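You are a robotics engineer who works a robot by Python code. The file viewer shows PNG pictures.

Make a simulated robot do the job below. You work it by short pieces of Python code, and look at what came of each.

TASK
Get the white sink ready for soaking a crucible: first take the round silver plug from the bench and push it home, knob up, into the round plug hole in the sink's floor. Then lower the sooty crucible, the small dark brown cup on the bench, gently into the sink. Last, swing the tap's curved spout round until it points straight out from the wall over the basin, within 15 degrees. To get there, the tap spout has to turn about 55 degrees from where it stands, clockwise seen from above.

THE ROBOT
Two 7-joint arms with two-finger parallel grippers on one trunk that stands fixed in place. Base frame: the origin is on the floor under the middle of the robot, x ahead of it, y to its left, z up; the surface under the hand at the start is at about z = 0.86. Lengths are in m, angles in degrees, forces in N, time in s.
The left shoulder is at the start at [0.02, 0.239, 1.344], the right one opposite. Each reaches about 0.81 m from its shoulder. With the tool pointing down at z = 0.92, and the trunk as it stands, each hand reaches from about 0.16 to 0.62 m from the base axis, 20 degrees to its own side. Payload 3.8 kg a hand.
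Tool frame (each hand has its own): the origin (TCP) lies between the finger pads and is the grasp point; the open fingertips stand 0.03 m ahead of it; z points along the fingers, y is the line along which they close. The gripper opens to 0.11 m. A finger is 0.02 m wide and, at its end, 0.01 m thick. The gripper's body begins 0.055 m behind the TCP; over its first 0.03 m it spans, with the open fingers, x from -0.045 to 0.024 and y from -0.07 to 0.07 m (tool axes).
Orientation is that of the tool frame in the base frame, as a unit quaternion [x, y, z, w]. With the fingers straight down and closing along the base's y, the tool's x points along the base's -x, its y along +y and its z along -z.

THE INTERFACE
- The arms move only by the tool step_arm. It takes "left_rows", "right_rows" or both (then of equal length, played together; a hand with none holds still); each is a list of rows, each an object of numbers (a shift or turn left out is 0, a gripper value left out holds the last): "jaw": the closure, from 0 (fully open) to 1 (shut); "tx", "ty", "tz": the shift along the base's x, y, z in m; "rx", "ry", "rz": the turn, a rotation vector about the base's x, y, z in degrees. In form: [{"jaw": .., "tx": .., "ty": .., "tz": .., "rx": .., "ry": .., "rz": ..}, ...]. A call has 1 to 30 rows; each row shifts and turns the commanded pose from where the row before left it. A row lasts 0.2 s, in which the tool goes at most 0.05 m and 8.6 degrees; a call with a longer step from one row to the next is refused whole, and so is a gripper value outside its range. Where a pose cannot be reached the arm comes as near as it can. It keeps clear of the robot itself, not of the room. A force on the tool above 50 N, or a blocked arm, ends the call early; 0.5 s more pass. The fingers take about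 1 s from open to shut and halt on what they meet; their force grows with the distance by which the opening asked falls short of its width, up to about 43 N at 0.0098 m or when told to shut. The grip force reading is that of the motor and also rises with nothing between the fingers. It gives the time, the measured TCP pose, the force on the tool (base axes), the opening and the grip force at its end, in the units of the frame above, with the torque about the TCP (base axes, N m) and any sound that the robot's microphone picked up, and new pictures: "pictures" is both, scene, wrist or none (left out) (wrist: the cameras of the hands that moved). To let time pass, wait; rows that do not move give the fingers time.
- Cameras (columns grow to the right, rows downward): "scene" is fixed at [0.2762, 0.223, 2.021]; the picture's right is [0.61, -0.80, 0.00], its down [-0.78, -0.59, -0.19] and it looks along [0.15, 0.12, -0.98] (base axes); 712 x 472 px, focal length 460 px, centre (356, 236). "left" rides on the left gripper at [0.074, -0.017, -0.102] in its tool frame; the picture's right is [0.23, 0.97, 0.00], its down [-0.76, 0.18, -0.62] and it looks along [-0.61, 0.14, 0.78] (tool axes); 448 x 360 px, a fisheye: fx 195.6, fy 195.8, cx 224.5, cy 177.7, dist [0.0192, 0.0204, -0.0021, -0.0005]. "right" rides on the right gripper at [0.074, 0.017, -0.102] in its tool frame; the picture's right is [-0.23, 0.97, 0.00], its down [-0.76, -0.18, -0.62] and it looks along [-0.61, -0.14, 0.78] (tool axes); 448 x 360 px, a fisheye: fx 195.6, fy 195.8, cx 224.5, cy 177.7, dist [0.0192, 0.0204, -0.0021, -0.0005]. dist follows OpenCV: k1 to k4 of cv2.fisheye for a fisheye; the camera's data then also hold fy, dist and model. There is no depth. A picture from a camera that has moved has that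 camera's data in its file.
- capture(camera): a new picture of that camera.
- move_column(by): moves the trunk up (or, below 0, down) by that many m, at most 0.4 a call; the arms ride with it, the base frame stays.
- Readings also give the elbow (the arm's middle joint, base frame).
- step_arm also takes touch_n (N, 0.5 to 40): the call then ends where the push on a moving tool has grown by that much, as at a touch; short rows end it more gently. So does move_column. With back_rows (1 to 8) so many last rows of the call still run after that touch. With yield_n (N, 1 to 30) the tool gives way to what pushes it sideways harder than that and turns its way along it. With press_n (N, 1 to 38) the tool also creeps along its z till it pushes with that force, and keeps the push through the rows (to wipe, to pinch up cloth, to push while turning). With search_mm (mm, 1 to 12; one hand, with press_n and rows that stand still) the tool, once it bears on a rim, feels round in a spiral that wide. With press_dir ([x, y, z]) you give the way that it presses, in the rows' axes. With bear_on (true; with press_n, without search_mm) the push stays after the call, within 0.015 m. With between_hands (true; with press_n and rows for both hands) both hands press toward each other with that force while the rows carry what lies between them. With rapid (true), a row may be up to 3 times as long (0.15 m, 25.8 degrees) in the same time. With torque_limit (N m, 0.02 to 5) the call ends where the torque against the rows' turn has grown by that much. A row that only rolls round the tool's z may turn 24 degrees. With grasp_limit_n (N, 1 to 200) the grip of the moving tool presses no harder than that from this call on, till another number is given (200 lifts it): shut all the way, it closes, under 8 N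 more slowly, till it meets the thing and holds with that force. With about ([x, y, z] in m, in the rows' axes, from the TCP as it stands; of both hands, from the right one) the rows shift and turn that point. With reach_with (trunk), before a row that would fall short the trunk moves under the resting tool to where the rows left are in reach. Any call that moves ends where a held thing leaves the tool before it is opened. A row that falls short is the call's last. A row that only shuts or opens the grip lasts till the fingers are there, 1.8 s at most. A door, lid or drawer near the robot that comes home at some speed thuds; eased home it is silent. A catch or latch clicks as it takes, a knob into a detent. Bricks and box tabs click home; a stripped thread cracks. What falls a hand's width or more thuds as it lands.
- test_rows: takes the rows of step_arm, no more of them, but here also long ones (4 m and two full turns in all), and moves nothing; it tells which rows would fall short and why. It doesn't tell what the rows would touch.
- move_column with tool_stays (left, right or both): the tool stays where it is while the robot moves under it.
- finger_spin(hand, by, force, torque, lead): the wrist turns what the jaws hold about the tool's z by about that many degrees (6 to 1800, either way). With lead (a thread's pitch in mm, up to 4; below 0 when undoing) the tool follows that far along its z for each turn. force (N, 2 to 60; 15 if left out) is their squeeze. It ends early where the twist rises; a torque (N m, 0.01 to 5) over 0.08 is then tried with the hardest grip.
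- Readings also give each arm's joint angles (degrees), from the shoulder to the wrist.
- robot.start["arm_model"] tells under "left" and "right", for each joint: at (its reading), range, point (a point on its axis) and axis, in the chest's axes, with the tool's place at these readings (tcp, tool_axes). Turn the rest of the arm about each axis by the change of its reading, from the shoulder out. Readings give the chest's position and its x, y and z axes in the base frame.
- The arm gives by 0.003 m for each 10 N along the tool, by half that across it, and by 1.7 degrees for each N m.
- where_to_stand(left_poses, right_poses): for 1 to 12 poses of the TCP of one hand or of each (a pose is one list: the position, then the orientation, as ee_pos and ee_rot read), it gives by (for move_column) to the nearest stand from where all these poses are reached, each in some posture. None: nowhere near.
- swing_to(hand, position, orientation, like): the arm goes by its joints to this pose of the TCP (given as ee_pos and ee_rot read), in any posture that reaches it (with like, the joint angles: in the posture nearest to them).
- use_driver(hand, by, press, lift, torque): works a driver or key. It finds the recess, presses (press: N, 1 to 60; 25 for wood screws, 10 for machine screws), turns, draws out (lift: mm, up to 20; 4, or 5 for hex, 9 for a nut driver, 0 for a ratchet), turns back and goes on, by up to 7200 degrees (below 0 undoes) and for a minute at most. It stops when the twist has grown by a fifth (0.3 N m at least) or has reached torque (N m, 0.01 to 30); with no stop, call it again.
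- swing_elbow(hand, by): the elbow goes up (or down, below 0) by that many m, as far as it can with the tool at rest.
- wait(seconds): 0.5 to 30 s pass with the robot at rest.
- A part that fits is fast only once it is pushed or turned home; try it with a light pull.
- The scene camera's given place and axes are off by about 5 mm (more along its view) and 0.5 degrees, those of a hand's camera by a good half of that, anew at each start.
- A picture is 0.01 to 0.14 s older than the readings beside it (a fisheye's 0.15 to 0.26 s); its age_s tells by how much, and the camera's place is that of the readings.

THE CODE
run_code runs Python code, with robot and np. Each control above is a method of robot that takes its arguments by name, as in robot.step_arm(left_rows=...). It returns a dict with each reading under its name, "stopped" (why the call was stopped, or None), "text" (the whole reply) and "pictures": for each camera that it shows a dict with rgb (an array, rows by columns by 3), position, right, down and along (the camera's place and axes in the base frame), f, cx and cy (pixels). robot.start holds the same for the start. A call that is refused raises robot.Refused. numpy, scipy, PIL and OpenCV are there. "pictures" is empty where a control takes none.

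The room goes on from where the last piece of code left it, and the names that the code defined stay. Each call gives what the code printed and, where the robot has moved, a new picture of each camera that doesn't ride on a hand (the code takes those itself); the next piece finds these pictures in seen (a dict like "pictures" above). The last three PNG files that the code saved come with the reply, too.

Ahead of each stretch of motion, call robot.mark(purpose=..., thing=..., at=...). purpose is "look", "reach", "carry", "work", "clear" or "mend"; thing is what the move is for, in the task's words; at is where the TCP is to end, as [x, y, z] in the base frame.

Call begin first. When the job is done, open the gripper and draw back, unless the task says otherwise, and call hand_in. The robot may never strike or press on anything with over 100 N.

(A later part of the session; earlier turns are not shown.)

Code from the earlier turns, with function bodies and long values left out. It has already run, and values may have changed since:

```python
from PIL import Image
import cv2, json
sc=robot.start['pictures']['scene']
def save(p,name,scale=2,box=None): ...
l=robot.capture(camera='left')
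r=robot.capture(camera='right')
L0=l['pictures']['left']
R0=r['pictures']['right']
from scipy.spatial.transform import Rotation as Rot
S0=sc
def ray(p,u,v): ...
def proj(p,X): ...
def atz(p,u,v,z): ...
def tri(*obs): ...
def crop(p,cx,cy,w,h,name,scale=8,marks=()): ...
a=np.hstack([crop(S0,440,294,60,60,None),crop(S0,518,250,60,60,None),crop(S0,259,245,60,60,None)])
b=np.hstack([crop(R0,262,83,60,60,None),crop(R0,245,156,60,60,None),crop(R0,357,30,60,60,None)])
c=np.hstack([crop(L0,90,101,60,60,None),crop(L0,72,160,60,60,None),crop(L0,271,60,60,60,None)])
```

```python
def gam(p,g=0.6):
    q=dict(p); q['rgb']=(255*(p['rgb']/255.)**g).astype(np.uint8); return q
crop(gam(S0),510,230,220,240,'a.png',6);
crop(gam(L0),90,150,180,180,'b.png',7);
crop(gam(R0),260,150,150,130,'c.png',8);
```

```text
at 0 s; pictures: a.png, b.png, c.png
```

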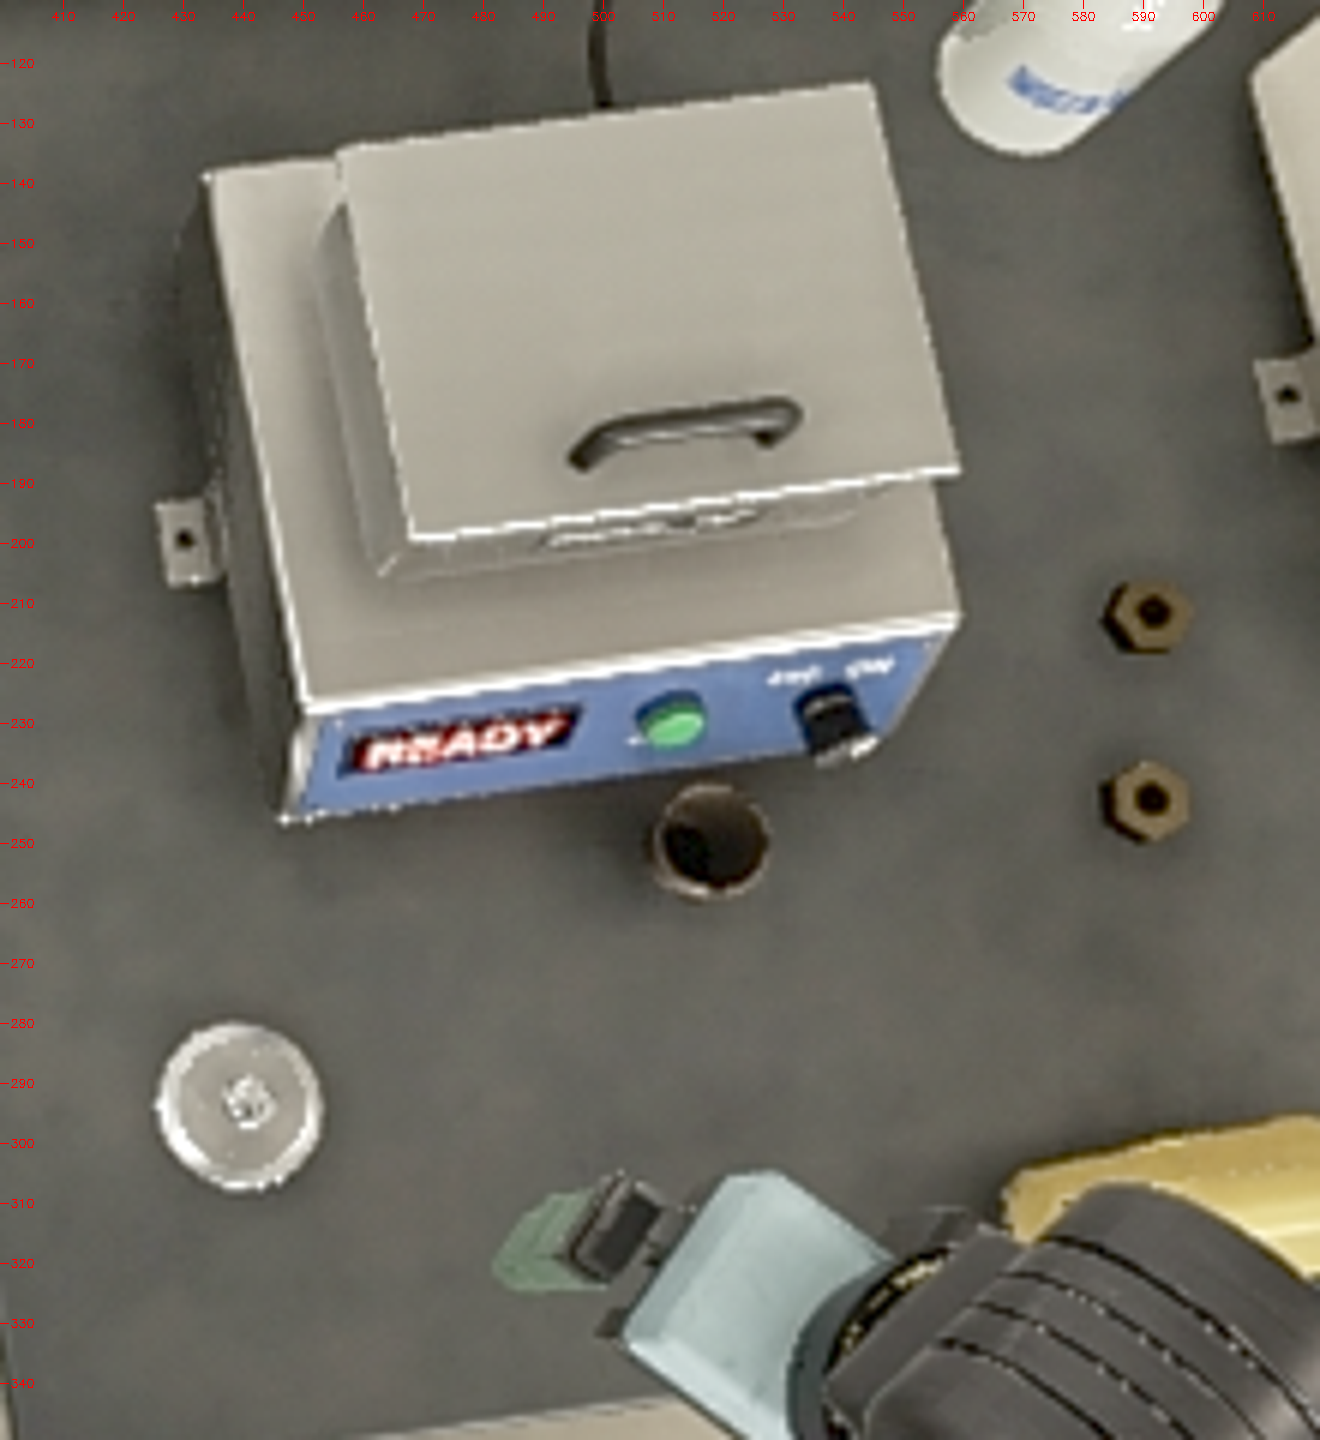

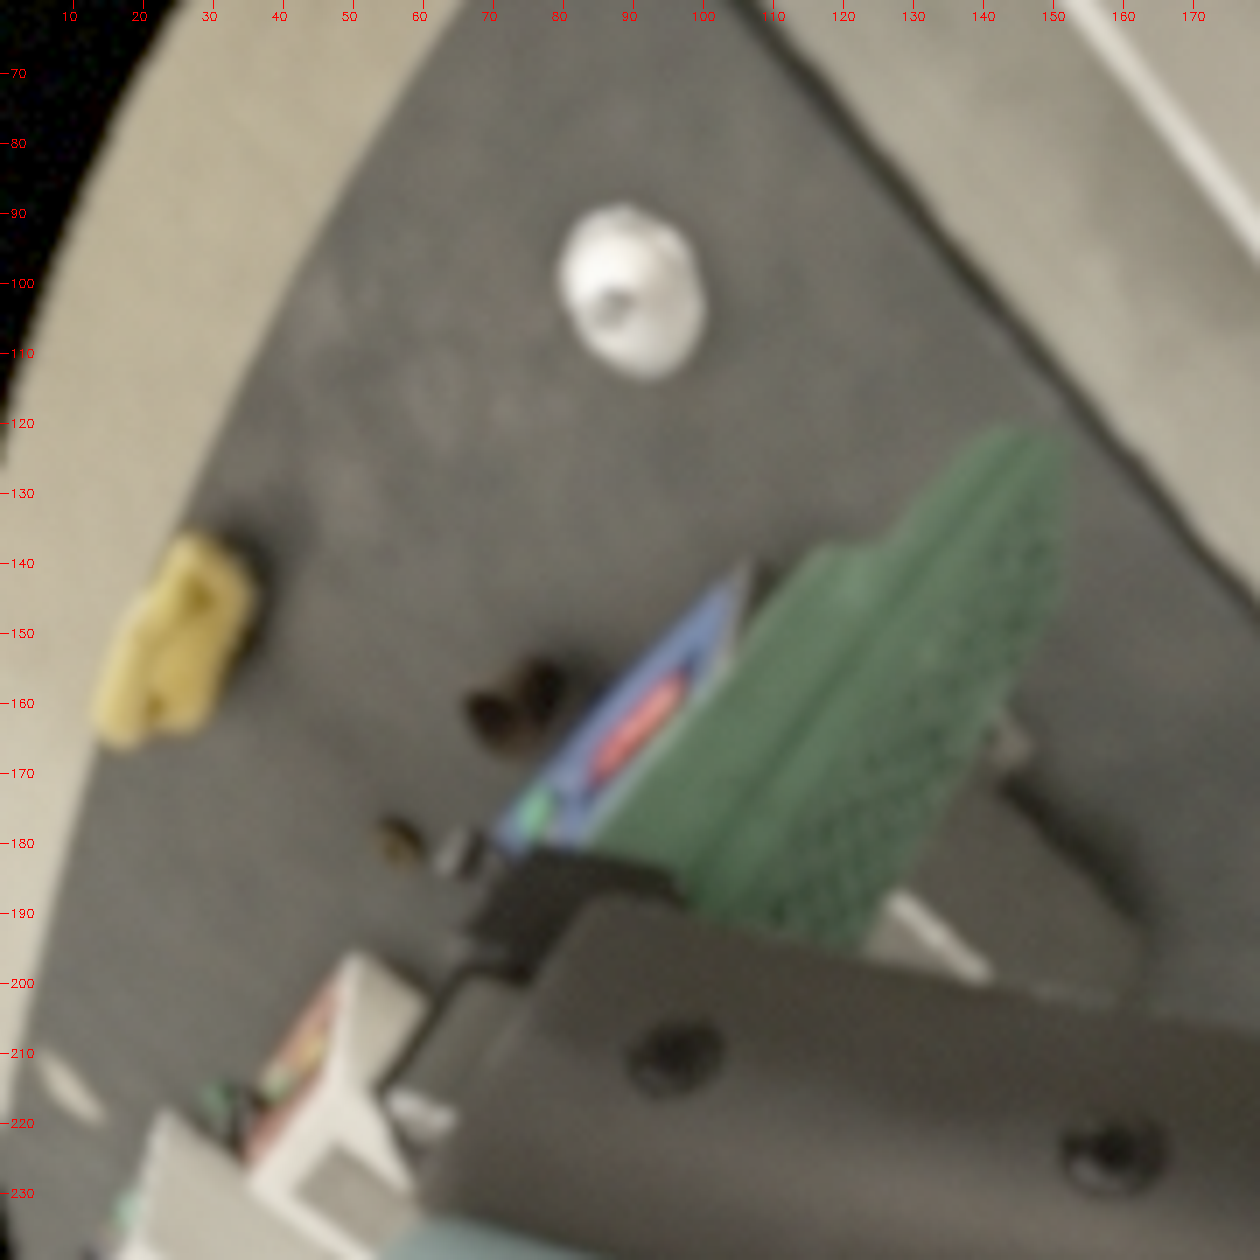

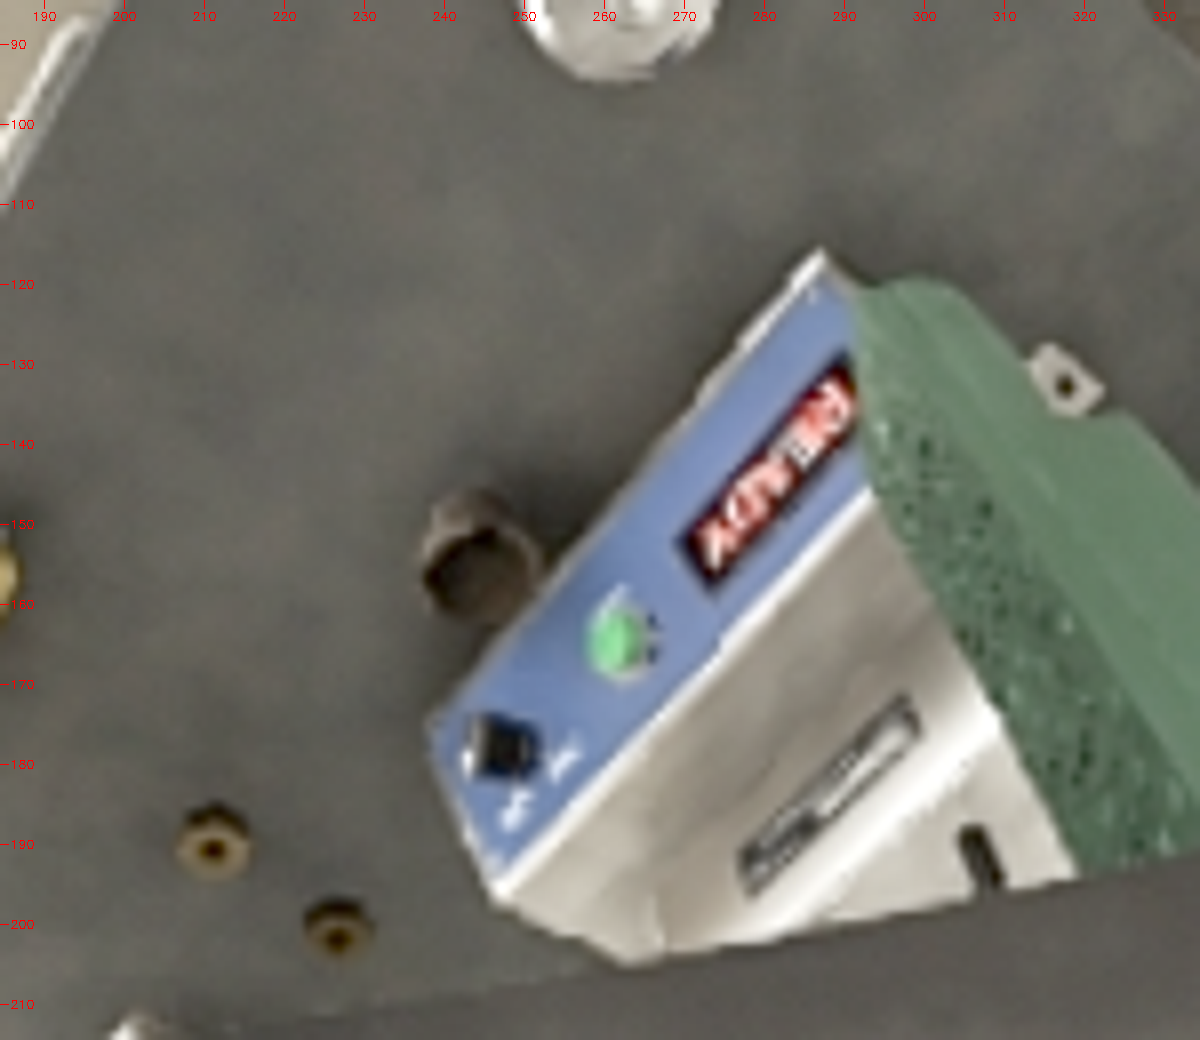

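```python
from scipy.optimize import least_squares
PICS={'S0':(S0,'scene'),'L0':(L0,'left'),'R0':(R0,'right')}
OBS={
'plug':{'S0':(439.5,293.8),'L0':(89.8,101.2),'R0':(261.9,82.6)},
'knob':{'S0':(440.8,293.2),'R0':(263.6,84.5)},
'hole':{'S0':(258.8,244.7),'L0':(270.9,60),'R0':(357.3,19.8)},
'sp1':{'S0':(282.6,260),'L0':(246.8,55.1),'R0':(339.5,21)},
'sp2':{'S0':(255,219.2),'L0':(281.6,78.6),'R0':(369.3,33)},
'sp3':{'S0':(319.8,256.7),'L0':(219,70)},
'sp4':{'S0':(212.5,287.4),'L0':(292.6,15)},
'sp5':{'S0':(210,251.9),'L0':(306,42.2)},
'sp6':{'S0':(239,305.7),'L0':(265.5,7.4)},
'sp7':{'L0':(289.6,95),'R0':(378.4,45)},
'sp8':{'S0':(211.6,130.2),'L0':(339,147)},
'bcorner':{'S0':(403,357.5),'L0':(85.5,35.5),'R0':(241.2,18.3)},
'nut1':{'S0':(591.4,242.6),'R0':(211,190.4),'L0':(56,180)},
'nut2':{'S0':(591.8,211.5),'R0':(226.6,201.6)},
'screw':{'S0':(430.2,199.3),'R0':(317.7,132.6)},
'green':{'S0':(511.8,230.7),'R0':(261.2,164.3),'L0':(76,175.7)},
'bathFL_low':{'S0':(446.3,246.5),'R0':(287,115.8),'L0':(106.5,139.5)},
'bathFR_top':{'S0':(559,213),'R0':(246.5,196.5)},
'deckBR':{'S0':(327,97.5),'R0':(402,134),'L0':(258,198.5)},
'deckFR':{'S0':(332.5,137),'R0':(389.5,117.5),'L0':(241,176)},
'deckBL':{'S0':(122.5,122),'L0':(397.5,131.5)},
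'cruc':{'S0':(518.3,249.3),'R0':(245,156.3),'L0':(70.5,162.5)},
'tip':{'S0':(275.7,125),'L0':(288.5,199.5)},
'tapcollar':{'S0':(218.3,113),'L0':(339.5,167.5)},
'leverL':{'S0':(181,106),'L0':(371,168.5)},
'blue':{'S0':(249,115.3),'R0':(438.5,95.3)},
'splash':{'S0':(367,111),'R0':(380,146),'L0':(223.5,201)},
}
def corr(p,c):
    q=dict(p); M=np.array([p['right'],p['down'],p['along']]).T
    q['position']=np.array(p['position'])+M@c[:3]
    M2=M@Rot.from_rotvec(c[3:6]).as_matrix()
    q['right'],q['down'],q['along']=M2.T
    return q
CAM={'scene':np.zeros(6),'left':np.zeros(6),'right':np.zeros(6)}
def BA(extra=None,verbose=True):
    names=list(OBS)
    X0=np.array([tri(*[(PICS[k][0],*uv) for k,uv in OBS[n].items()])[0] for n in names])
    cams=['scene','left','right']
    sig=np.r_[[.004,.004,.007],np.radians([.4]*3),[.0025]*3,np.radians([.25]*3),[.0025]*3,np.radians([.25]*3)]
    def res(x):
        C={c:x[6*i:6*i+6] for i,c in enumerate(cams)}; X=x[18:].reshape(-1,3)
        P={k:corr(p,C[c]) for k,(p,c) in PICS.items()}
        r=[x[:18]/sig]
        for n,Xi in zip(names,X):
            for k,uv in OBS[n].items(): r.append((proj(P[k],Xi)-uv)/0.4)
        if extra: r.append(np.atleast_1d(extra(dict(zip(names,X)),P)))
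        return np.concatenate(r)
    s=least_squares(res,np.r_[np.zeros(18),X0.ravel()],loss='soft_l1',x_scale=0.01)
    for i,c in enumerate(cams): CAM[c]=s.x[6*i:6*i+6]; print(c,CAM[c][:3],np.degrees(CAM[c][3:]))
    PT=dict(zip(names,s.x[18:].reshape(-1,3)))
    if verbose:
        for n in names: print(n,PT[n],{k:round(float(np.linalg.norm(proj(corr(PICS[k][0],CAM[PICS[k][1]]),PT[n])-uv)),1) for k,uv in OBS[n].items()})
    return PT
PT=BA()
def C(k): return corr(PICS[k][0],CAM[PICS[k][1]])
```

```text
scene [-0.0002 -0.0015 -0.0064] [-0.0414  0.3172 -0.1343]
left [-0.0011 -0.0011 -0.0011] [ 0.1233 -0.0924  0.249 ]
right [ 0.0013 -0.0001  0.0012] [-0.1076  0.1674  0.0105]
plug [0.4722 0.1    0.8646] {'S0': 0.0, 'L0': 0.1, 'R0': 0.1}
knob [0.4721 0.1006 0.8877] {'S0': 0.3, 'R0': 0.4}
hole [0.2967 0.6269 0.548 ] {'S0': 0.1, 'L0': 0.1, 'R0': 0.0}
sp1 [0.3046 0.5328 0.5488] {'S0': 0.3, 'L0': 0.3, 'R0': 0.1}
sp2 [0.3549 0.6912 0.549 ] {'S0': 0.1, 'L0': 0.1, 'R0': 0.1}
sp3 [0.3857 0.443  0.5599] {'S0': 0.1, 'L0': 0.1}
sp4 [0.1016 0.6522 0.5597] {'S0': 0.1, 'L0': 0.1}
sp5 [0.1838 0.7303 0.5692] {'S0': 0.0, 'L0': 0.0}
sp6 [0.1083 0.5492 0.5578] {'S0': 0.0, 'L0': 0.1}
sp7 [0.41   0.7472 0.5483] {'L0': 0.1, 'R0': 0.1}
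sp8 [0.4566 0.8419 0.8642] {'S0': 0.1, 'L0': 0.1}
bcorner [0.2918 0.0801 0.8503] {'S0': 0.4, 'L0': 0.7, 'R0': 0.3}
nut1 [ 0.8141 -0.134   0.8704] {'S0': 0.3, 'R0': 0.2, 'L0': 0.6}
nut2 [ 0.8854 -0.0909  0.8705] {'S0': 0.0, 'R0': 0.1}
screw [0.658  0.262  0.8653] {'S0': 0.0, 'R0': 0.0}
green [0.6892 0.0565 0.9407] {'S0': 0.2, 'R0': 0.4, 'L0': 0.2}
bathFL_low [0.5771 0.157  0.8818] {'S0': 0.1, 'R0': 0.2, 'L0': 0.3}
bathFR_top [ 0.7861 -0.0054  0.9622] {'S0': 0.0, 'R0': 0.0}
deckBR [0.7206 0.6591 0.8596] {'S0': 1.3, 'R0': 0.4, 'L0': 0.4}
deckFR [0.644  0.5763 0.8512] {'S0': 0.3, 'R0': 0.1, 'L0': 0.3}
deckBL [0.329  1.0495 0.862 ] {'S0': 0.3, 'L0': 0.5}
cruc [0.6736 0.0126 0.9044] {'S0': 0.1, 'R0': 0.2, 'L0': 0.2}
tip [0.5213 0.6286 1.0677] {'S0': 0.1, 'L0': 0.1}
tapcollar [0.4912 0.8234 0.9326] {'S0': 0.3, 'L0': 0.4}
leverL [0.4393 0.876  0.9886] {'S0': 0.1, 'L0': 0.1}
blue [0.5409 0.7683 0.9088] {'S0': 0.2, 'R0': 0.4}
splash [0.7566 0.5451 0.8621] {'S0': 0.3, 'R0': 0.2, 'L0': 0.3}
at 0 s; pictures: none, as the robot has not moved
```

```python
nW=np.array([1,1,0])/2**.5; tW=np.array([1,-1,0])/2**.5
def room(X): return np.array([X@tW,X@nW,X[2]])
def base(t,n,z): return t*tW+n*nW+np.array([0,0,z])
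Sc=C('S0')
for nm,uv,z in [('front rim out',(150,344.5),.857),('front rim out',(340,318),.857),('front rim in',(335,314),.857),('right rim out',(354,295),.857),('right rim in',(350.5,295),.857),('right out',(334,150),.857),('left out',(129.5,315),.857),('left out',(124.5,180),.857),('back in',(150,159),.857),('back in',(315,138),.857),
  ('floor R',(343,290),.56),('floor R',(330,195),.56),('floor back',(310,182),.56),('floor L',(183,250),.56),('floor front',(200,331),.56),
  ('cab',(66,126),.86),('cab',(70,442),.86),('cab',(66,126),1.2),('cab',(70,442),1.2),('cab floor',(193,378),0.0),('bench side',(367,111),.853),('bench front',(700,317),.853)]:
    X=atz(Sc,*uv,z); print(nm,X,room(X))
for n in ['plug','hole','cruc','green','bathFL_low','bathFR_top','tapcollar','tip','deckBR','deckBL','bcorner','nut1']: print(n,room(PT[n]))
print('lid corner',room(tri((Sc,559,187.5),(C('R0'),275,204))[0]))
print('lid handle foot',tri((Sc,496,186),(C('R0'),306,189)),room(tri((Sc,496,186),(C('R0'),306,189))[0]))
print('knob',room(tri((Sc,540,234),(C('R0'),243.5,178))[0]))
print('shoulder',room(np.array([.02,.239,1.344])),'elbow',room(np.array(robot.start['left_elbow'])),'cam',room(Sc['position']))
crop(S0,110,236,220,472,'a.png',3);
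crop(S0,270,50,200,100,'b.png',6);
```

```text
front rim out [-0.0635  0.5959  0.857 ] [-0.4663  0.3765  0.857 ]
front rim out [0.2726 0.2624 0.857 ] [0.0073 0.3783 0.857 ]
front rim in [0.2728 0.2784 0.857 ] [-0.0039  0.3898  0.857 ]
right rim out [0.3394 0.2693 0.857 ] [0.0496 0.4304 0.857 ]
right rim in [0.334  0.2764 0.857 ] [0.0408 0.4316 0.857 ]
right out [0.6147 0.5479 0.857 ] [0.0473 0.8221 0.857 ]
left out [-0.0412  0.6851  0.857 ] [-0.5136  0.4553  0.857 ]
left out [0.2105 0.9361 0.857 ] [-0.5131  0.8108  0.857 ]
back in [0.295  0.9223 0.857 ] [-0.4436  0.8608  0.857 ]
back in [0.6105 0.6097 0.857 ] [0.0005 0.8628 0.857 ]
floor R [0.3467 0.3183 0.56  ] [0.0201 0.4703 0.56  ]
floor R [0.5683 0.5439 0.56  ] [0.0172 0.7865 0.56  ]
floor back [0.5631 0.6243 0.56  ] [-0.0432  0.8397  0.56  ]
floor L [0.135  0.8066 0.56  ] [-0.4749  0.6658  0.56  ]
floor front [-0.0249  0.5945  0.56  ] [-0.438   0.4028  0.56  ]
cab [0.2268 1.1637 0.86  ] [-0.6624  0.9832  0.86  ]
cab [-0.3443  0.5931  0.86  ] [-0.6629  0.1759  0.86  ]
cab [0.2412 0.8898 1.2   ] [-0.4586  0.7998  1.2   ]
cab [-0.1636  0.4855  1.2   ] [-0.459   0.2276  1.2   ]
cab floor [-0.3045  0.6314  0.    ] [-0.6618  0.2311  0.    ]
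bench side [0.7606 0.5468 0.853 ] [0.1512 0.9245 0.853 ]
bench front [ 0.8267 -0.4582  0.853 ] [0.9086 0.2606 0.853 ]
plug [0.2632 0.4046 0.8646]
hole [-0.2334  0.6531  0.548 ]
cruc [0.4674 0.4852 0.9044]
green [0.4474 0.5273 0.9407]
bathFL_low [0.297  0.5191 0.8818]
bathFR_top [0.5597 0.552  0.9622]
tapcollar [-0.2349  0.9295  0.9326]
tip [-0.0758  0.8131  1.0677]
deckBR [0.0435 0.9756 0.8596]
deckBL [-0.5095  0.9748  0.862 ]
bcorner [0.1497 0.263  0.8503]
nut1 [0.6704 0.4809 0.8704]
lid corner [0.5188 0.6021 1.0253]
lid handle foot (array([0.7111, 0.1574, 1.0504]), [0.0005, 0.0005]) [0.3915 0.6141 1.0504]
knob [0.5129 0.5098 0.9444]
shoulder [-0.1549  0.1831  1.344 ] elbow [-0.3347  0.4382  1.4371] cam [0.0374 0.3533 2.0276]
at 0 s; pictures: a.png, b.png
```

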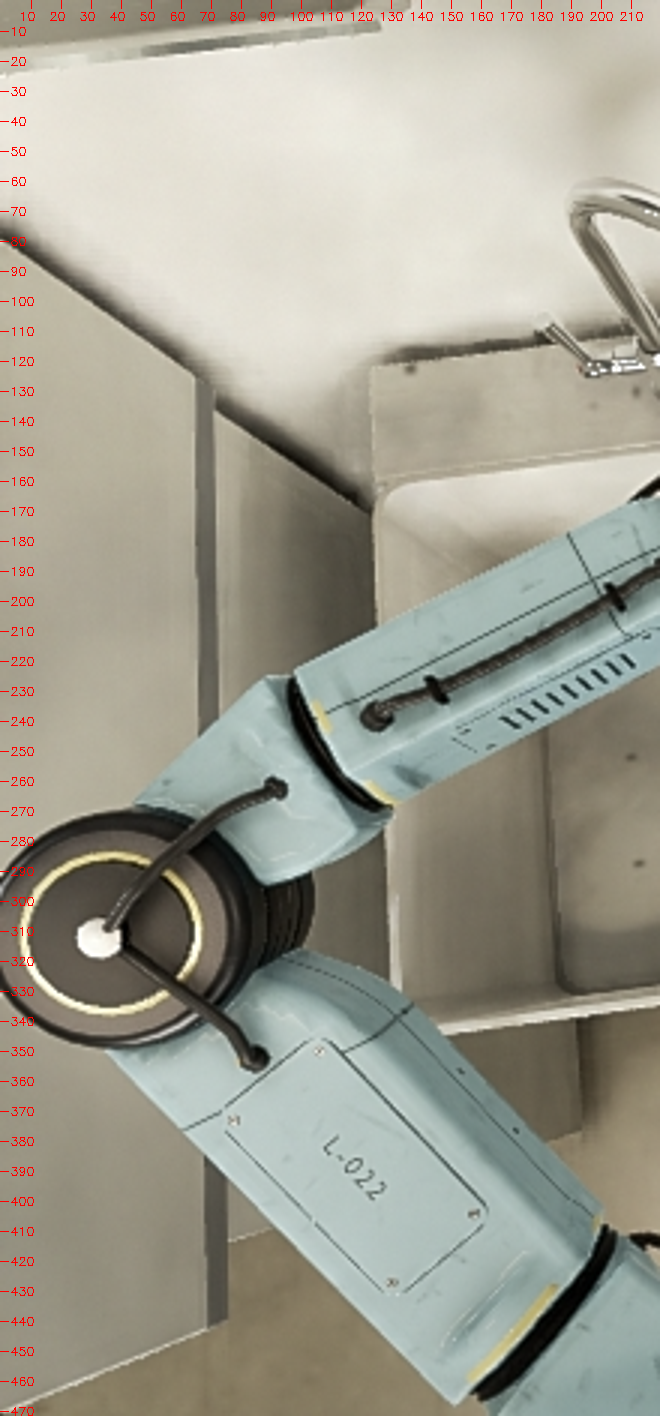

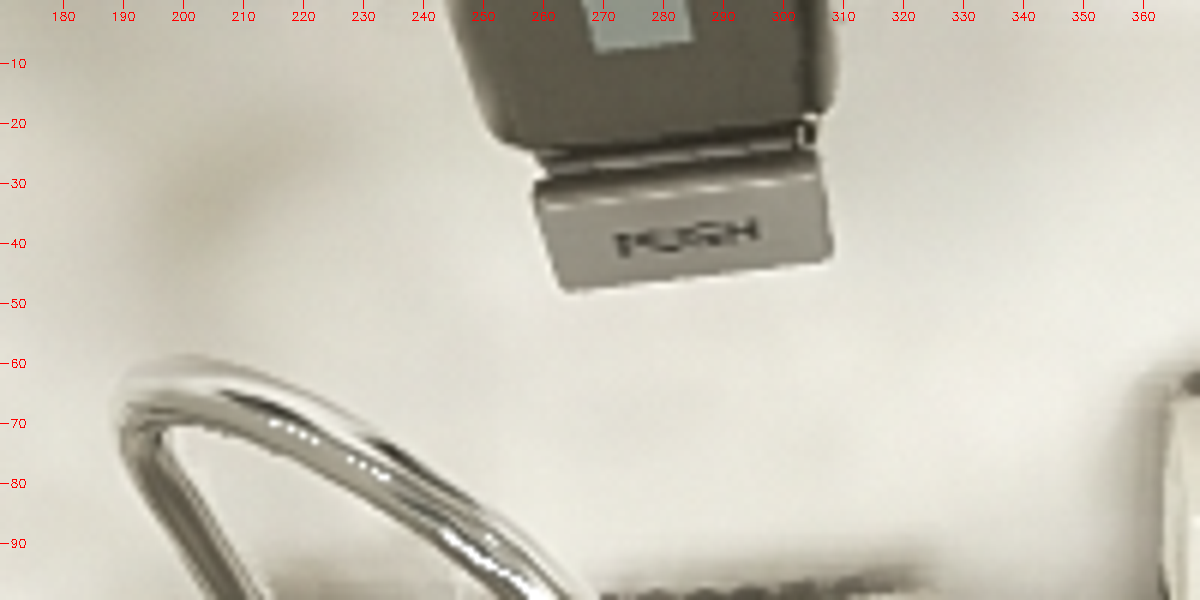

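```python
from scipy.spatial.transform import Slerp
from scipy.interpolate import PchipInterpolator
AM=robot.start['arm_model']
def fk(q,hand='left',chest=(0,0,1.344)):
    m=AM[hand];R=np.eye(3);t=np.zeros(3);pts=[]
    for i in range(7):
        p=np.array(m['point'][i]);a=np.array(m['axis'][i]);a=a/np.linalg.norm(a)
        pts.append(R@p+t+chest)
        Ri=Rot.from_rotvec(a*np.radians(q[i]-m['at'][i])).as_matrix()
        t=t+R@(p-Ri@p);R=R@Ri
    return R@np.array(m['tcp'])+t+chest, R@np.array(m['tool_axes']).T, np.array(pts)
def ik(pos,Rm,q0,hand='left',chest=(0,0,1.344),w=2e-5):
    rg=np.array(AM[hand]['range'])
    def f(q):
        p,R,_=fk(q,hand,chest)
        return np.r_[p-pos,0.2*Rot.from_matrix(R@Rm.T).as_rotvec(),w*(q-q0)]
    s=least_squares(f,np.clip(q0,rg[:,0]+.1,rg[:,1]-.1),bounds=(rg[:,0],rg[:,1]))
    return s.x,np.linalg.norm(s.fun[:6])
RD=Rot.from_quat([0,1,0,0])
def ori(yaw,tilt=0):  # heading yaw (deg, base), fingers tilted forward by tilt
    return Rot.from_euler('z',yaw,degrees=True)*Rot.from_euler('y',-tilt,degrees=True)*RD
ST=dict(robot.start)
def upd(r,show=True):
    for k,v in r.items():
        if k not in('pictures',): ST[k]=v
    if show: print(r['text'])
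    return r
def pose(h='left'): return np.array(ST[h+'_ee_pos']),Rot.from_quat(ST[h+'_ee_rot'])
def rows_path(wps,hand='left',n=None,jaw=None,vmax=0.04,wmax=7.0,start=None,jaw_from=0):
    p0,r0=start if start else pose(hand)
    P=[p0]+[np.array(w[0],float) for w in wps];Rs=[r0]
    for w in wps: Rs.append(w[1] if w[1] is not None else Rs[-1])
    d=[max(np.linalg.norm(P[i+1]-P[i])/vmax,np.degrees((Rs[i+1]*Rs[i].inv()).magnitude())/wmax,1e-3) for i in range(len(wps))]
    s=np.r_[0,np.cumsum(d)]
    pi=PchipInterpolator(s,np.array(P));sl=Slerp(s,Rot.concatenate(Rs))
    if n is None: n=int(np.ceil(s[-1]))+2
    v=np.minimum(1,np.minimum(np.arange(n)+1,n-np.arange(n))/3.);u=np.clip(np.r_[0,np.cumsum(v)]/v.sum()*s[-1],0,s[-1])
    pp=pi(u);rr=sl(u);rows=[]
    for i in range(n):
        dp=pp[i+1]-pp[i];dr=(rr[i+1]*rr[i].inv()).as_rotvec(degrees=True)
        row=dict(tx=float(dp[0]),ty=float(dp[1]),tz=float(dp[2]),rx=float(dr[0]),ry=float(dr[1]),rz=float(dr[2]))
        if jaw is not None and i>=jaw_from: row['jaw']=float(jaw)
        rows.append(row)
    return rows
def J(w): return 1-w/0.11
def P7(p,r): return [float(x) for x in np.r_[p,r.as_quat()]]
cand=[([.472,.1,.9],ori(0)),([.297,.627,.58],ori(45)),([.662,.008,.9],ori(22,42)),(base(-.1,.66,.605),ori(0,42)),([.521,.629,1.1],ori(45,70)),(base(-.235,.733,1.1),ori(45,70))]
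print(robot.where_to_stand(left_poses=[P7(*c) for c in cand])['text'])
q=np.array(ST['left_joint angles'])
for p,r in cand:
    q,e=ik(np.array(p),r.as_matrix(),q,chest=(0,0,1.094));print(q.round(0),round(e,4),'elbow',room(fk(q,chest=(0,0,1.094))[2][3]))
lr=rows_path([([.472,.1,1.25],ori(0))],n=12,jaw=J(.055),jaw_from=5)
rr=rows_path([([.44,-.32,1.304],None)],'right',n=12)
print(robot.test_rows(left_rows=lr,right_rows=rr)['text'])
q=dict(R0);q['position']=R0['position']+[.018,-.324,-.25]
print(proj(q,PT['plug']),proj(q,PT['cruc']))
```

```text
by: None
[-66. 147.  60. 105. 105. -61.  64.] 0.048 elbow [-0.0758  0.48    1.1959]
[  4.  55. -12.  55.  63. -66.  22.] 0.0 elbow [-0.3073  0.3967  0.9046]
[ 69. -12. -49.  45.   5. -84.  63.] 0.0 elbow [0.118  0.3291 0.9986]
[ 14.  70. -59.  77.   9.  -5.  71.] 0.0 elbow [-0.3297  0.4236  0.9662]
[ 57.  75. -37.  95.  24. -72.  58.] 0.0 elbow [-0.3019  0.4692  1.059 ]
[ 65. 114. -61. 114.  39. -51.  71.] 0.0 elbow [-0.4356  0.333   1.1523]
left hand would fall short: row 10, 11, 12 (row 10: joint 1, 2 at its end (1 is at the shoulder); short by 0.014 m and 0.0 degrees; another posture of the arm reaches the last pose; with reach_with the robot looks for a place from which the rows are in reach)
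[430.1816  91.971 ] [391.7809 186.8376]
at 0 s; pictures: scene
```

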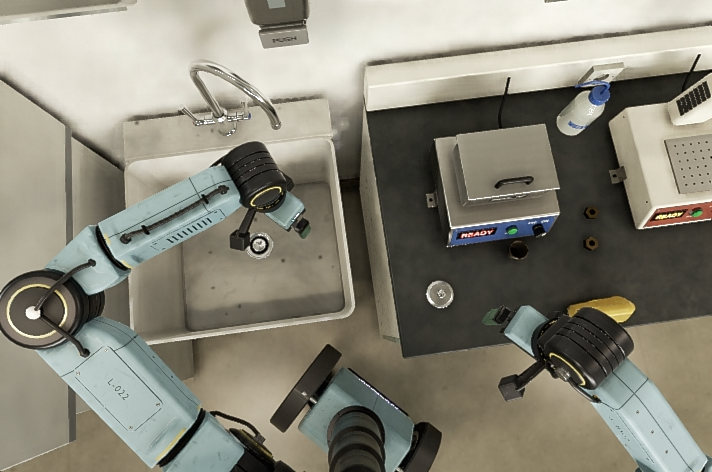

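```python
for c in cand: print(np.round(c[0],3),robot.where_to_stand(left_poses=[P7(*c)])['text'])
def family(p,r,cz,q0=(60,30,-60,70,60,-70,60)):
    out=[];rg=np.array(AM['left']['range']);Rm=r.as_matrix();p=np.array(p)
    S=np.array([.02,.2388,cz]);W=p-.19*Rm[:,2];u=(W-S)/np.linalg.norm(W-S)
    dn=np.array([0,0,-1.]);dn-=u*(dn@u);dn/=np.linalg.norm(dn);lf=np.cross(u,dn)
    q=np.array(q0,float)
    for sw in (30,60,75,90,105,120,150):
        e=np.cos(np.radians(sw))*dn+np.sin(np.radians(sw))*lf
        def f(q):
            pp,R,pts=fk(q,'left',(0,0,cz));E=pts[3]-S;E-=u*(E@u)
            return np.r_[pp-p,0.2*Rot.from_matrix(R@Rm.T).as_rotvec(),.05*(E/np.linalg.norm(E)-e)]
        s=least_squares(f,q,bounds=(rg[:,0],rg[:,1]));q=s.x
        print('  sw',sw,q.round(0),round(np.linalg.norm(s.fun),4),'elbow(room)',room(fk(q,'left',(0,0,cz))[2][3]),'d',round(np.linalg.norm(W-S),3))
for p,r in cand:
    print(p);family(p,r,1.094)
```

```text
[0.472 0.1   0.9  ] by: -0.1
[0.297 0.627 0.58 ] by: -0.4
[0.662 0.008 0.9  ] by: None
[0.396 0.537 0.605] by: -0.3
[0.521 0.629 1.1  ] by: 0.0
[0.352 0.684 1.1  ] by: 0.0
[0.472, 0.1, 0.9]
  sw 30 [  63.   19.  -52.   93.   62. -115.   58.] 0.0204 elbow(room) [-0.0106  0.4429  0.9656] d 0.473
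  sw 60 [  68.   21.  -59.   92.   69. -112.   61.] 0.0 elbow(room) [-0.0143  0.4558  0.9907] d 0.473
  sw 75 [  78.   25.  -74.   92.   80. -101.   64.] 0.0 elbow(room) [-0.0235  0.4739  1.0395] d 0.473
  sw 90 [ 90.  27. -90.  92.  90. -90.  65.] 0.0 elbow(room) [-0.0263  0.4802  1.0919] d 0.473
  sw 105 [ 101.   25. -106.   92.  100.  -79.   64.] 0.0 elbow(room) [-0.0227  0.4743  1.1443] d 0.473
  sw 120 [ 111.   21. -121.   92.  111.  -68.   61.] 0.0 elbow(room) [-0.0128  0.4566  1.1931] d 0.473
  sw 150 [ 127.    7. -147.   92.  139.  -49.   47.] 0.0 elbow(room) [0.0224 0.3915 1.2671] d 0.473
[0.297, 0.627, 0.58]
  sw 30 [  8.  34.  28.  55.  25. -82.   5.] 0.0 elbow(room) [-0.2444  0.3629  0.8402] d 0.577
  sw 60 [  3.  46.   5.  55.  49. -73.  16.] 0.0 elbow(room) [-0.2909  0.3797  0.8758] d 0.577
  sw 75 [  4.  53.  -9.  55.  60. -67.  21.] 0.0 elbow(room) [-0.3051  0.3935  0.8993] d 0.577
  sw 90 [  7.  60. -26.  55.  72. -61.  24.] 0.0 elbow(room) [-0.3119  0.4097  0.9245] d 0.577
  sw 105 [ 16.  65. -47.  55.  84. -53.  26.] 0.0 elbow(room) [-0.3108  0.4272  0.9497] d 0.577
  sw 120 [ 31.  68. -73.  55.  97. -46.  26.] 0.0 elbow(room) [-0.3018  0.4449  0.9732] d 0.577
  sw 150 [  64.   65. -131.   55.  131.  -33.   17.] 0.0 elbow(room) [-0.2633  0.4759  1.0088] d 0.577
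[0.662, 0.008, 0.9]
  sw 30 [ 66. -15. -40.  45.  -5. -84.  59.] 0.0 elbow(room) [0.1214 0.3149 0.9883] d 0.596
  sw 60 [ 74.  -8. -66.  45.  21. -82.  71.] 0.0 elbow(room) [0.1145 0.3475 1.0213] d 0.596
  sw 75 [ 80.  -7. -79.  45.  34. -79.  76.] 0.0 elbow(room) [0.1137 0.3568 1.0431] d 0.596
  sw 90 [ 85.  -6. -92.  45.  47. -75.  81.] 0.0 elbow(room) [0.1148 0.3603 1.0665] d 0.596
  sw 105 [  91.   -7. -106.   45.   59.  -71.   84.] 0.0 elbow(room) [0.1176 0.358  1.0898] d 0.596
  sw 120 [  96.   -9. -119.   45.   72.  -65.   87.] 0.0 elbow(room) [0.1222 0.3499 1.1116] d 0.596
  sw 150 [ 104.  -17. -145.   45.   99.  -54.   88.] 0.0 elbow(room) [0.1347 0.319  1.1447] d 0.596
[0.396  0.5374 0.605 ]
  sw 30 [ -4.  23.  29.  77.  49. -50. -42.] 0.0 elbow(room) [-0.2491  0.282   0.8006] d 0.522
  sw 60 [-11.  40.   8.  77.  59. -35. -25.] 0.0 elbow(room) [-0.3148  0.3177  0.8469] d 0.522
  sw 75 [-11.  49.  -4.  77.  63. -26. -16.] 0.0 elbow(room) [-0.3342  0.3434  0.8775] d 0.522
  sw 90 [ -9.  57. -18.  77.  63. -17.  -4.] 0.0 elbow(room) [-0.3426  0.3721  0.9103] d 0.522
  sw 105 [  0.  65. -38.  77.  53.  -9.  18.] 0.0 elbow(room) [-0.3395  0.4019  0.943 ] d 0.522
  sw 120 [ 20.  71. -68.  77. -16.  -5.  99.] 0.0 elbow(room) [-0.325   0.4306  0.9736] d 0.522
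  sw 150 [  69.   66. -138.   77.  -64.  -20.  171.] 0.0 elbow(room) [-0.2668  0.4776  1.02  ] d 0.522
[0.521, 0.629, 1.1]
  sw 30 [ 42.  48.   5.  95.   6. -80.  28.] 0.0 elbow(room) [-0.2103  0.4698  0.9544] d 0.464
  sw 60 [ 47.  69. -21.  95.  20. -74.  51.] 0.0 elbow(room) [-0.2871  0.4713  1.0295] d 0.464
  sw 75 [ 70.  78. -53.  95.  27. -70.  62.] 0.0 elbow(room) [-0.3089  0.4673  1.0789] d 0.464
  sw 90 [ 124.   79. -117.   95.   32.  -64.   73.] 0.0 elbow(room) [-0.3172  0.4604  1.132 ] d 0.464
  sw 105 [ 147.   73. -147.   95.   36.  -60.   81.] 0.0038 elbow(room) [-0.3134  0.4546  1.1706] d 0.464
  sw 120 [ 146.   72. -147.   94.   37.  -60.   81.] 0.0162 elbow(room) [-0.3088  0.4559  1.1753] d 0.464
  sw 150 [ 145.   70. -147.   92.   39.  -61.   81.] 0.0401 elbow(room) [-0.3002  0.4581  1.1833] d 0.464
[0.3521 0.6845 1.1   ]
  sw 30 [  4.  54.  48. 114.  25. -83.  21.] 0.0 elbow(room) [-0.3262  0.4     0.9257] d 0.387
  sw 60 [-39.  68.  68. 114.  35. -70.  44.] 0.0 elbow(room) [-0.41    0.3651  1.0134] d 0.387
  sw 75 [-66.  70.  87. 114.  37. -64.  53.] 0.0026 elbow(room) [-0.4284  0.3524  1.0592] d 0.387
  sw 90 [-66.  70.  87. 114.  37. -64.  53.] 0.0156 elbow(room) [-0.4283  0.3527  1.0594] d 0.387
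  sw 105 [-66.  70.  87. 114.  37. -64.  53.] 0.0284 elbow(room) [-0.4281  0.3529  1.0595] d 0.387
  sw 120 [-66.  70.  87. 114.  38. -64.  53.] 0.0406 elbow(room) [-0.428   0.3531  1.0597] d 0.387
  sw 150 [-66.  70.  87. 114.  38. -64.  53.] 0.0629 elbow(room) [-0.4279  0.3534  1.0598] d 0.387
at 0 s; pictures: scene
```

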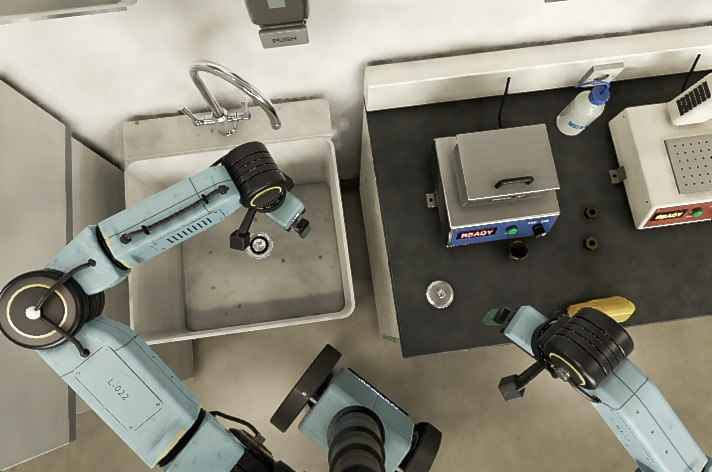

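```python
for tilt in (35,45,55,65):
    out=[]
    for yaw in (-15,0,10,15,20,25,30):
        r=ori(yaw,tilt);z=r.as_matrix()[:,2];p=np.array([.6736,.0126,.888])-.015*z
        W=p-.19*z
        out.append((yaw,robot.where_to_stand(left_poses=[P7(p,r)])['text'][4:],round(float(np.hypot(W[0]-.02,W[1]-.239)),3)))
    print(tilt,out)
for z in (.56,.58,.6,.62,.66,.7): print(z,robot.where_to_stand(left_poses=[P7([.297,.627,z],ori(45))])['text'])
```

```text
35 [(-15, '-0.3', 0.574), (0, '-0.3', 0.582), (10, 'None', 0.592), (15, 'None', 0.598), (20, 'None', 0.605), (25, 'None', 0.613), (30, 'None', 0.621)]
45 [(-15, '-0.3', 0.547), (0, '-0.3', 0.557), (10, '-0.2', 0.569), (15, '-0.2', 0.577), (20, 'None', 0.586), (25, 'None', 0.596), (30, 'None', 0.607)]
55 [(-15, '-0.3', 0.524), (0, '-0.2', 0.536), (10, '-0.2', 0.551), (15, '-0.2', 0.561), (20, '-0.2', 0.571), (25, 'None', 0.583), (30, 'None', 0.595)]
65 [(-15, '-0.3', 0.507), (0, '-0.2', 0.52), (10, '-0.3', 0.537), (15, '-0.3', 0.548), (20, '-0.3', 0.56), (25, '-0.3', 0.573), (30, '-0.3', 0.587)]
0.56 by: -0.4
0.58 by: -0.4
0.6 by: -0.4
0.62 by: -0.4
0.66 by: -0.4
0.7 by: -0.3
at 0 s; pictures: scene
```

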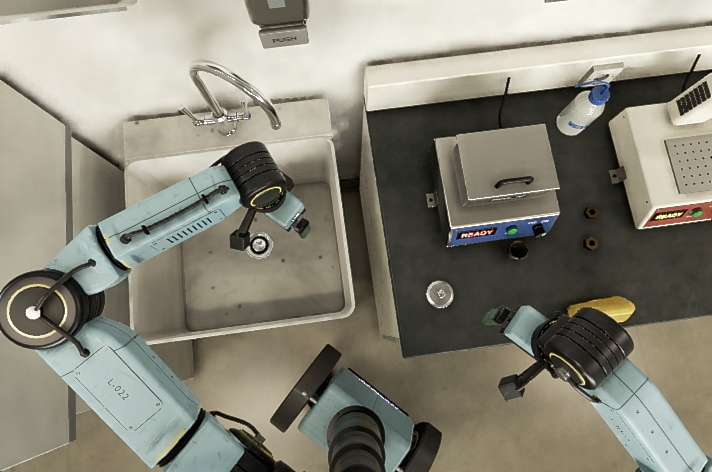

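```python
def ik_sw(p,r,cz,sw,q0=(90,30,-90,70,90,-70,50)):
    rg=np.array(AM['left']['range']);Rm=r.as_matrix();p=np.array(p)
    S=np.array([.02,.2388,cz]);W=p-.19*Rm[:,2];u=(W-S)/np.linalg.norm(W-S)
    dn=np.array([0,0,-1.]);dn-=u*(dn@u);dn/=np.linalg.norm(dn);lf=np.cross(u,dn)
    e=np.cos(np.radians(sw))*dn+np.sin(np.radians(sw))*lf
    def f(q):
        pp,R,pts=fk(q,'left',(0,0,cz));E=pts[3]-S;E-=u*(E@u)
        return np.r_[pp-p,0.2*Rot.from_matrix(R@Rm.T).as_rotvec(),.05*(E/np.linalg.norm(E)-e)]
    s=least_squares(f,np.array(q0,float),bounds=(rg[:,0],rg[:,1]))
    return s.x,np.linalg.norm(s.fun)
def showswing(q0,q1,cz):
    for a in np.linspace(0,1,7):
        p,R,pts=fk(np.array(q0)*(1-a)+np.array(q1)*a,'left',(0,0,cz));print(round(a,2),'tcp',p,'room',room(p),'z',R[:,2].round(2),'elbow',room(pts[3]))
q1,e=ik_sw([.472,.1,1.26],ori(0),1.344,112);print(q1,e)
showswing(ST['left_joint angles'],q1,1.344)
robot.mark(purpose='clear',thing='room over the plug and the crucible for the left hand',at=[.44,-.30,1.304])
rr=rows_path([([.44,-.30,1.304],None)],'right',vmax=.045)
r=upd(robot.step_arm(right_rows=rr))
```

```text
[ 116.4887   23.6866 -109.0535   88.8367  114.4178  -83.4263   59.6416] 1.4520109486588873e-10
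0.0 tcp [0.3588 0.4582 1.2366] room [-0.0703  0.5777  1.2366] z [ 0. -0. -1.] elbow [-0.3338  0.4365  1.4362]
0.17 tcp [0.3508 0.465  1.1937] room [-0.0807  0.5769  1.1937] z [ 0.05 -0.26 -0.97] elbow [-0.3632  0.43    1.363 ]
0.33 tcp [0.3792 0.4058 1.1562] room [-0.0188  0.5551  1.1562] z [ 0.04 -0.49 -0.87] elbow [-0.3353  0.4469  1.2937]
0.5 tcp [0.4211 0.3049 1.1538] room [0.0822 0.5133 1.1538] z [-0.05 -0.6  -0.8 ] elbow [-0.2618  0.4777  1.2633]
0.67 tcp [0.4476 0.1988 1.1813] room [0.176  0.4571 1.1813] z [-0.16 -0.55 -0.82] elbow [-0.1684  0.5019  1.2896]
0.83 tcp [0.4572 0.1232 1.217 ] room [0.2362 0.4104 1.217 ] z [-0.16 -0.34 -0.93] elbow [-0.0844  0.4982  1.3673]
1.0 tcp [0.472 0.1   1.26 ] room [0.263  0.4045 1.26  ] z [ 0. -0. -1.] elbow [-0.0312  0.4536  1.4719]
time: 2.3
left_ee_pos: [0.3594, 0.4581, 1.2364]
left_ee_rot: [-0.002, 1.0, 0.0, 0.0]
left_force: [-0.1, -0.5, 0.1]
left_torque: [-0.01, -0.04, 0.01]
left_gripper_width: 0.11
left_grasp_force: 0.1
left_joint angles: [-14.2, 107.0, 16.6, 108.2, 106.2, -86.5, 22.4]
left_elbow: [0.0745, 0.5422, 1.4371]
right_ee_pos: [0.4401, -0.3004, 1.3019]
right_ee_rot: [0.001, 1.0, 0.001, 0.0]
right_force: [0.3, 0.3, -0.4]
right_torque: [-0.03, -0.01, 0.04]
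right_gripper_width: 0.1097
right_grasp_force: 0.0
right_joint angles: [106.3, 54.8, -85.6, 98.7, -77.6, 105.8, -134.0]
right_elbow: [0.2227, -0.4844, 1.4051]
right joints allow a turn about the tool's z of: [310.0, -40.0]
trunk travel left (down, up): [-0.441, 0.129]
chest position: [0.0003, -0.0008, 1.344]
chest axes: [[1.0, 0.0, 0.0], [0.0, 1.0, 0.0], [0.0, 0.0, 1.0]]
at 2 s; pictures: scene
```

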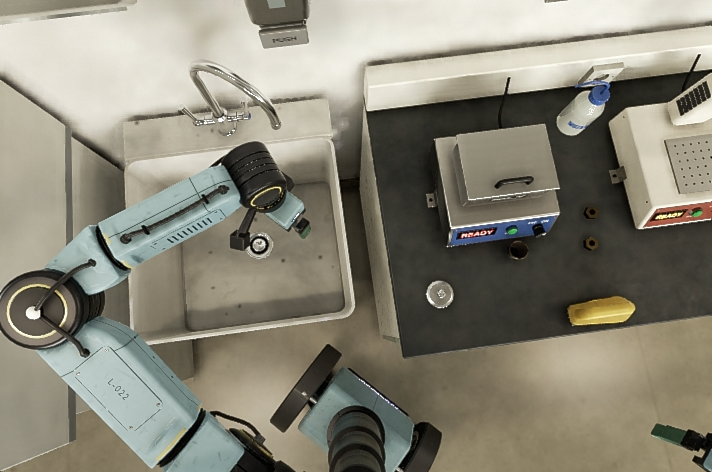

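```python
def cap(cam,key):
    p=robot.capture(camera=cam)['pictures'][cam];PICS[key]=(p,cam);return p
R1=cap('right','R1')
robot.mark(purpose='reach',thing='round silver plug',at=[.472,.1,.9])
try:
    r=upd(robot.swing_to(hand='left',position=[.472,.1,1.26],orientation=list(map(float,ori(0).as_quat())),like=list(map(float,q1))))
    L1=cap('left','L1');save(L1,'l.png',2.5)
except robot.Refused as e: print('refused',e)
save(R1,'r.png',2.5)
```

```text
time: 7.1
left_ee_pos: [0.4725, 0.0995, 1.2608]
left_ee_rot: [0.001, 1.0, 0.0, 0.002]
left_force: [-0.3, 0.5, 0.0]
left_torque: [0.05, -0.01, 0.04]
left_gripper_width: 0.11
left_grasp_force: 0.0
left_joint angles: [114.4, 24.3, -106.1, 89.0, 112.1, -85.2, 60.6]
left_elbow: [0.3023, 0.3456, 1.4627]
right_ee_pos: [0.4404, -0.2999, 1.3018]
right_ee_rot: [0.001, 1.0, 0.001, 0.0]
right_force: [0.3, -1.1, 0.2]
right_torque: [-0.01, -0.05, 0.01]
right_gripper_width: 0.1097
right_grasp_force: 0.0
right_joint angles: [107.1, 54.8, -86.8, 98.7, -77.3, 105.4, -134.1]
right_elbow: [0.2213, -0.4846, 1.4083]
trunk travel left (down, up): [-0.441, 0.129]
chest position: [0.0004, -0.0006, 1.3439]
chest axes: [[1.0, 0.0, -0.0001], [0.0, 1.0, -0.0002], [0.0001, 0.0002, 1.0]]
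at 7 s; pictures: scene, l.png, r.png
```

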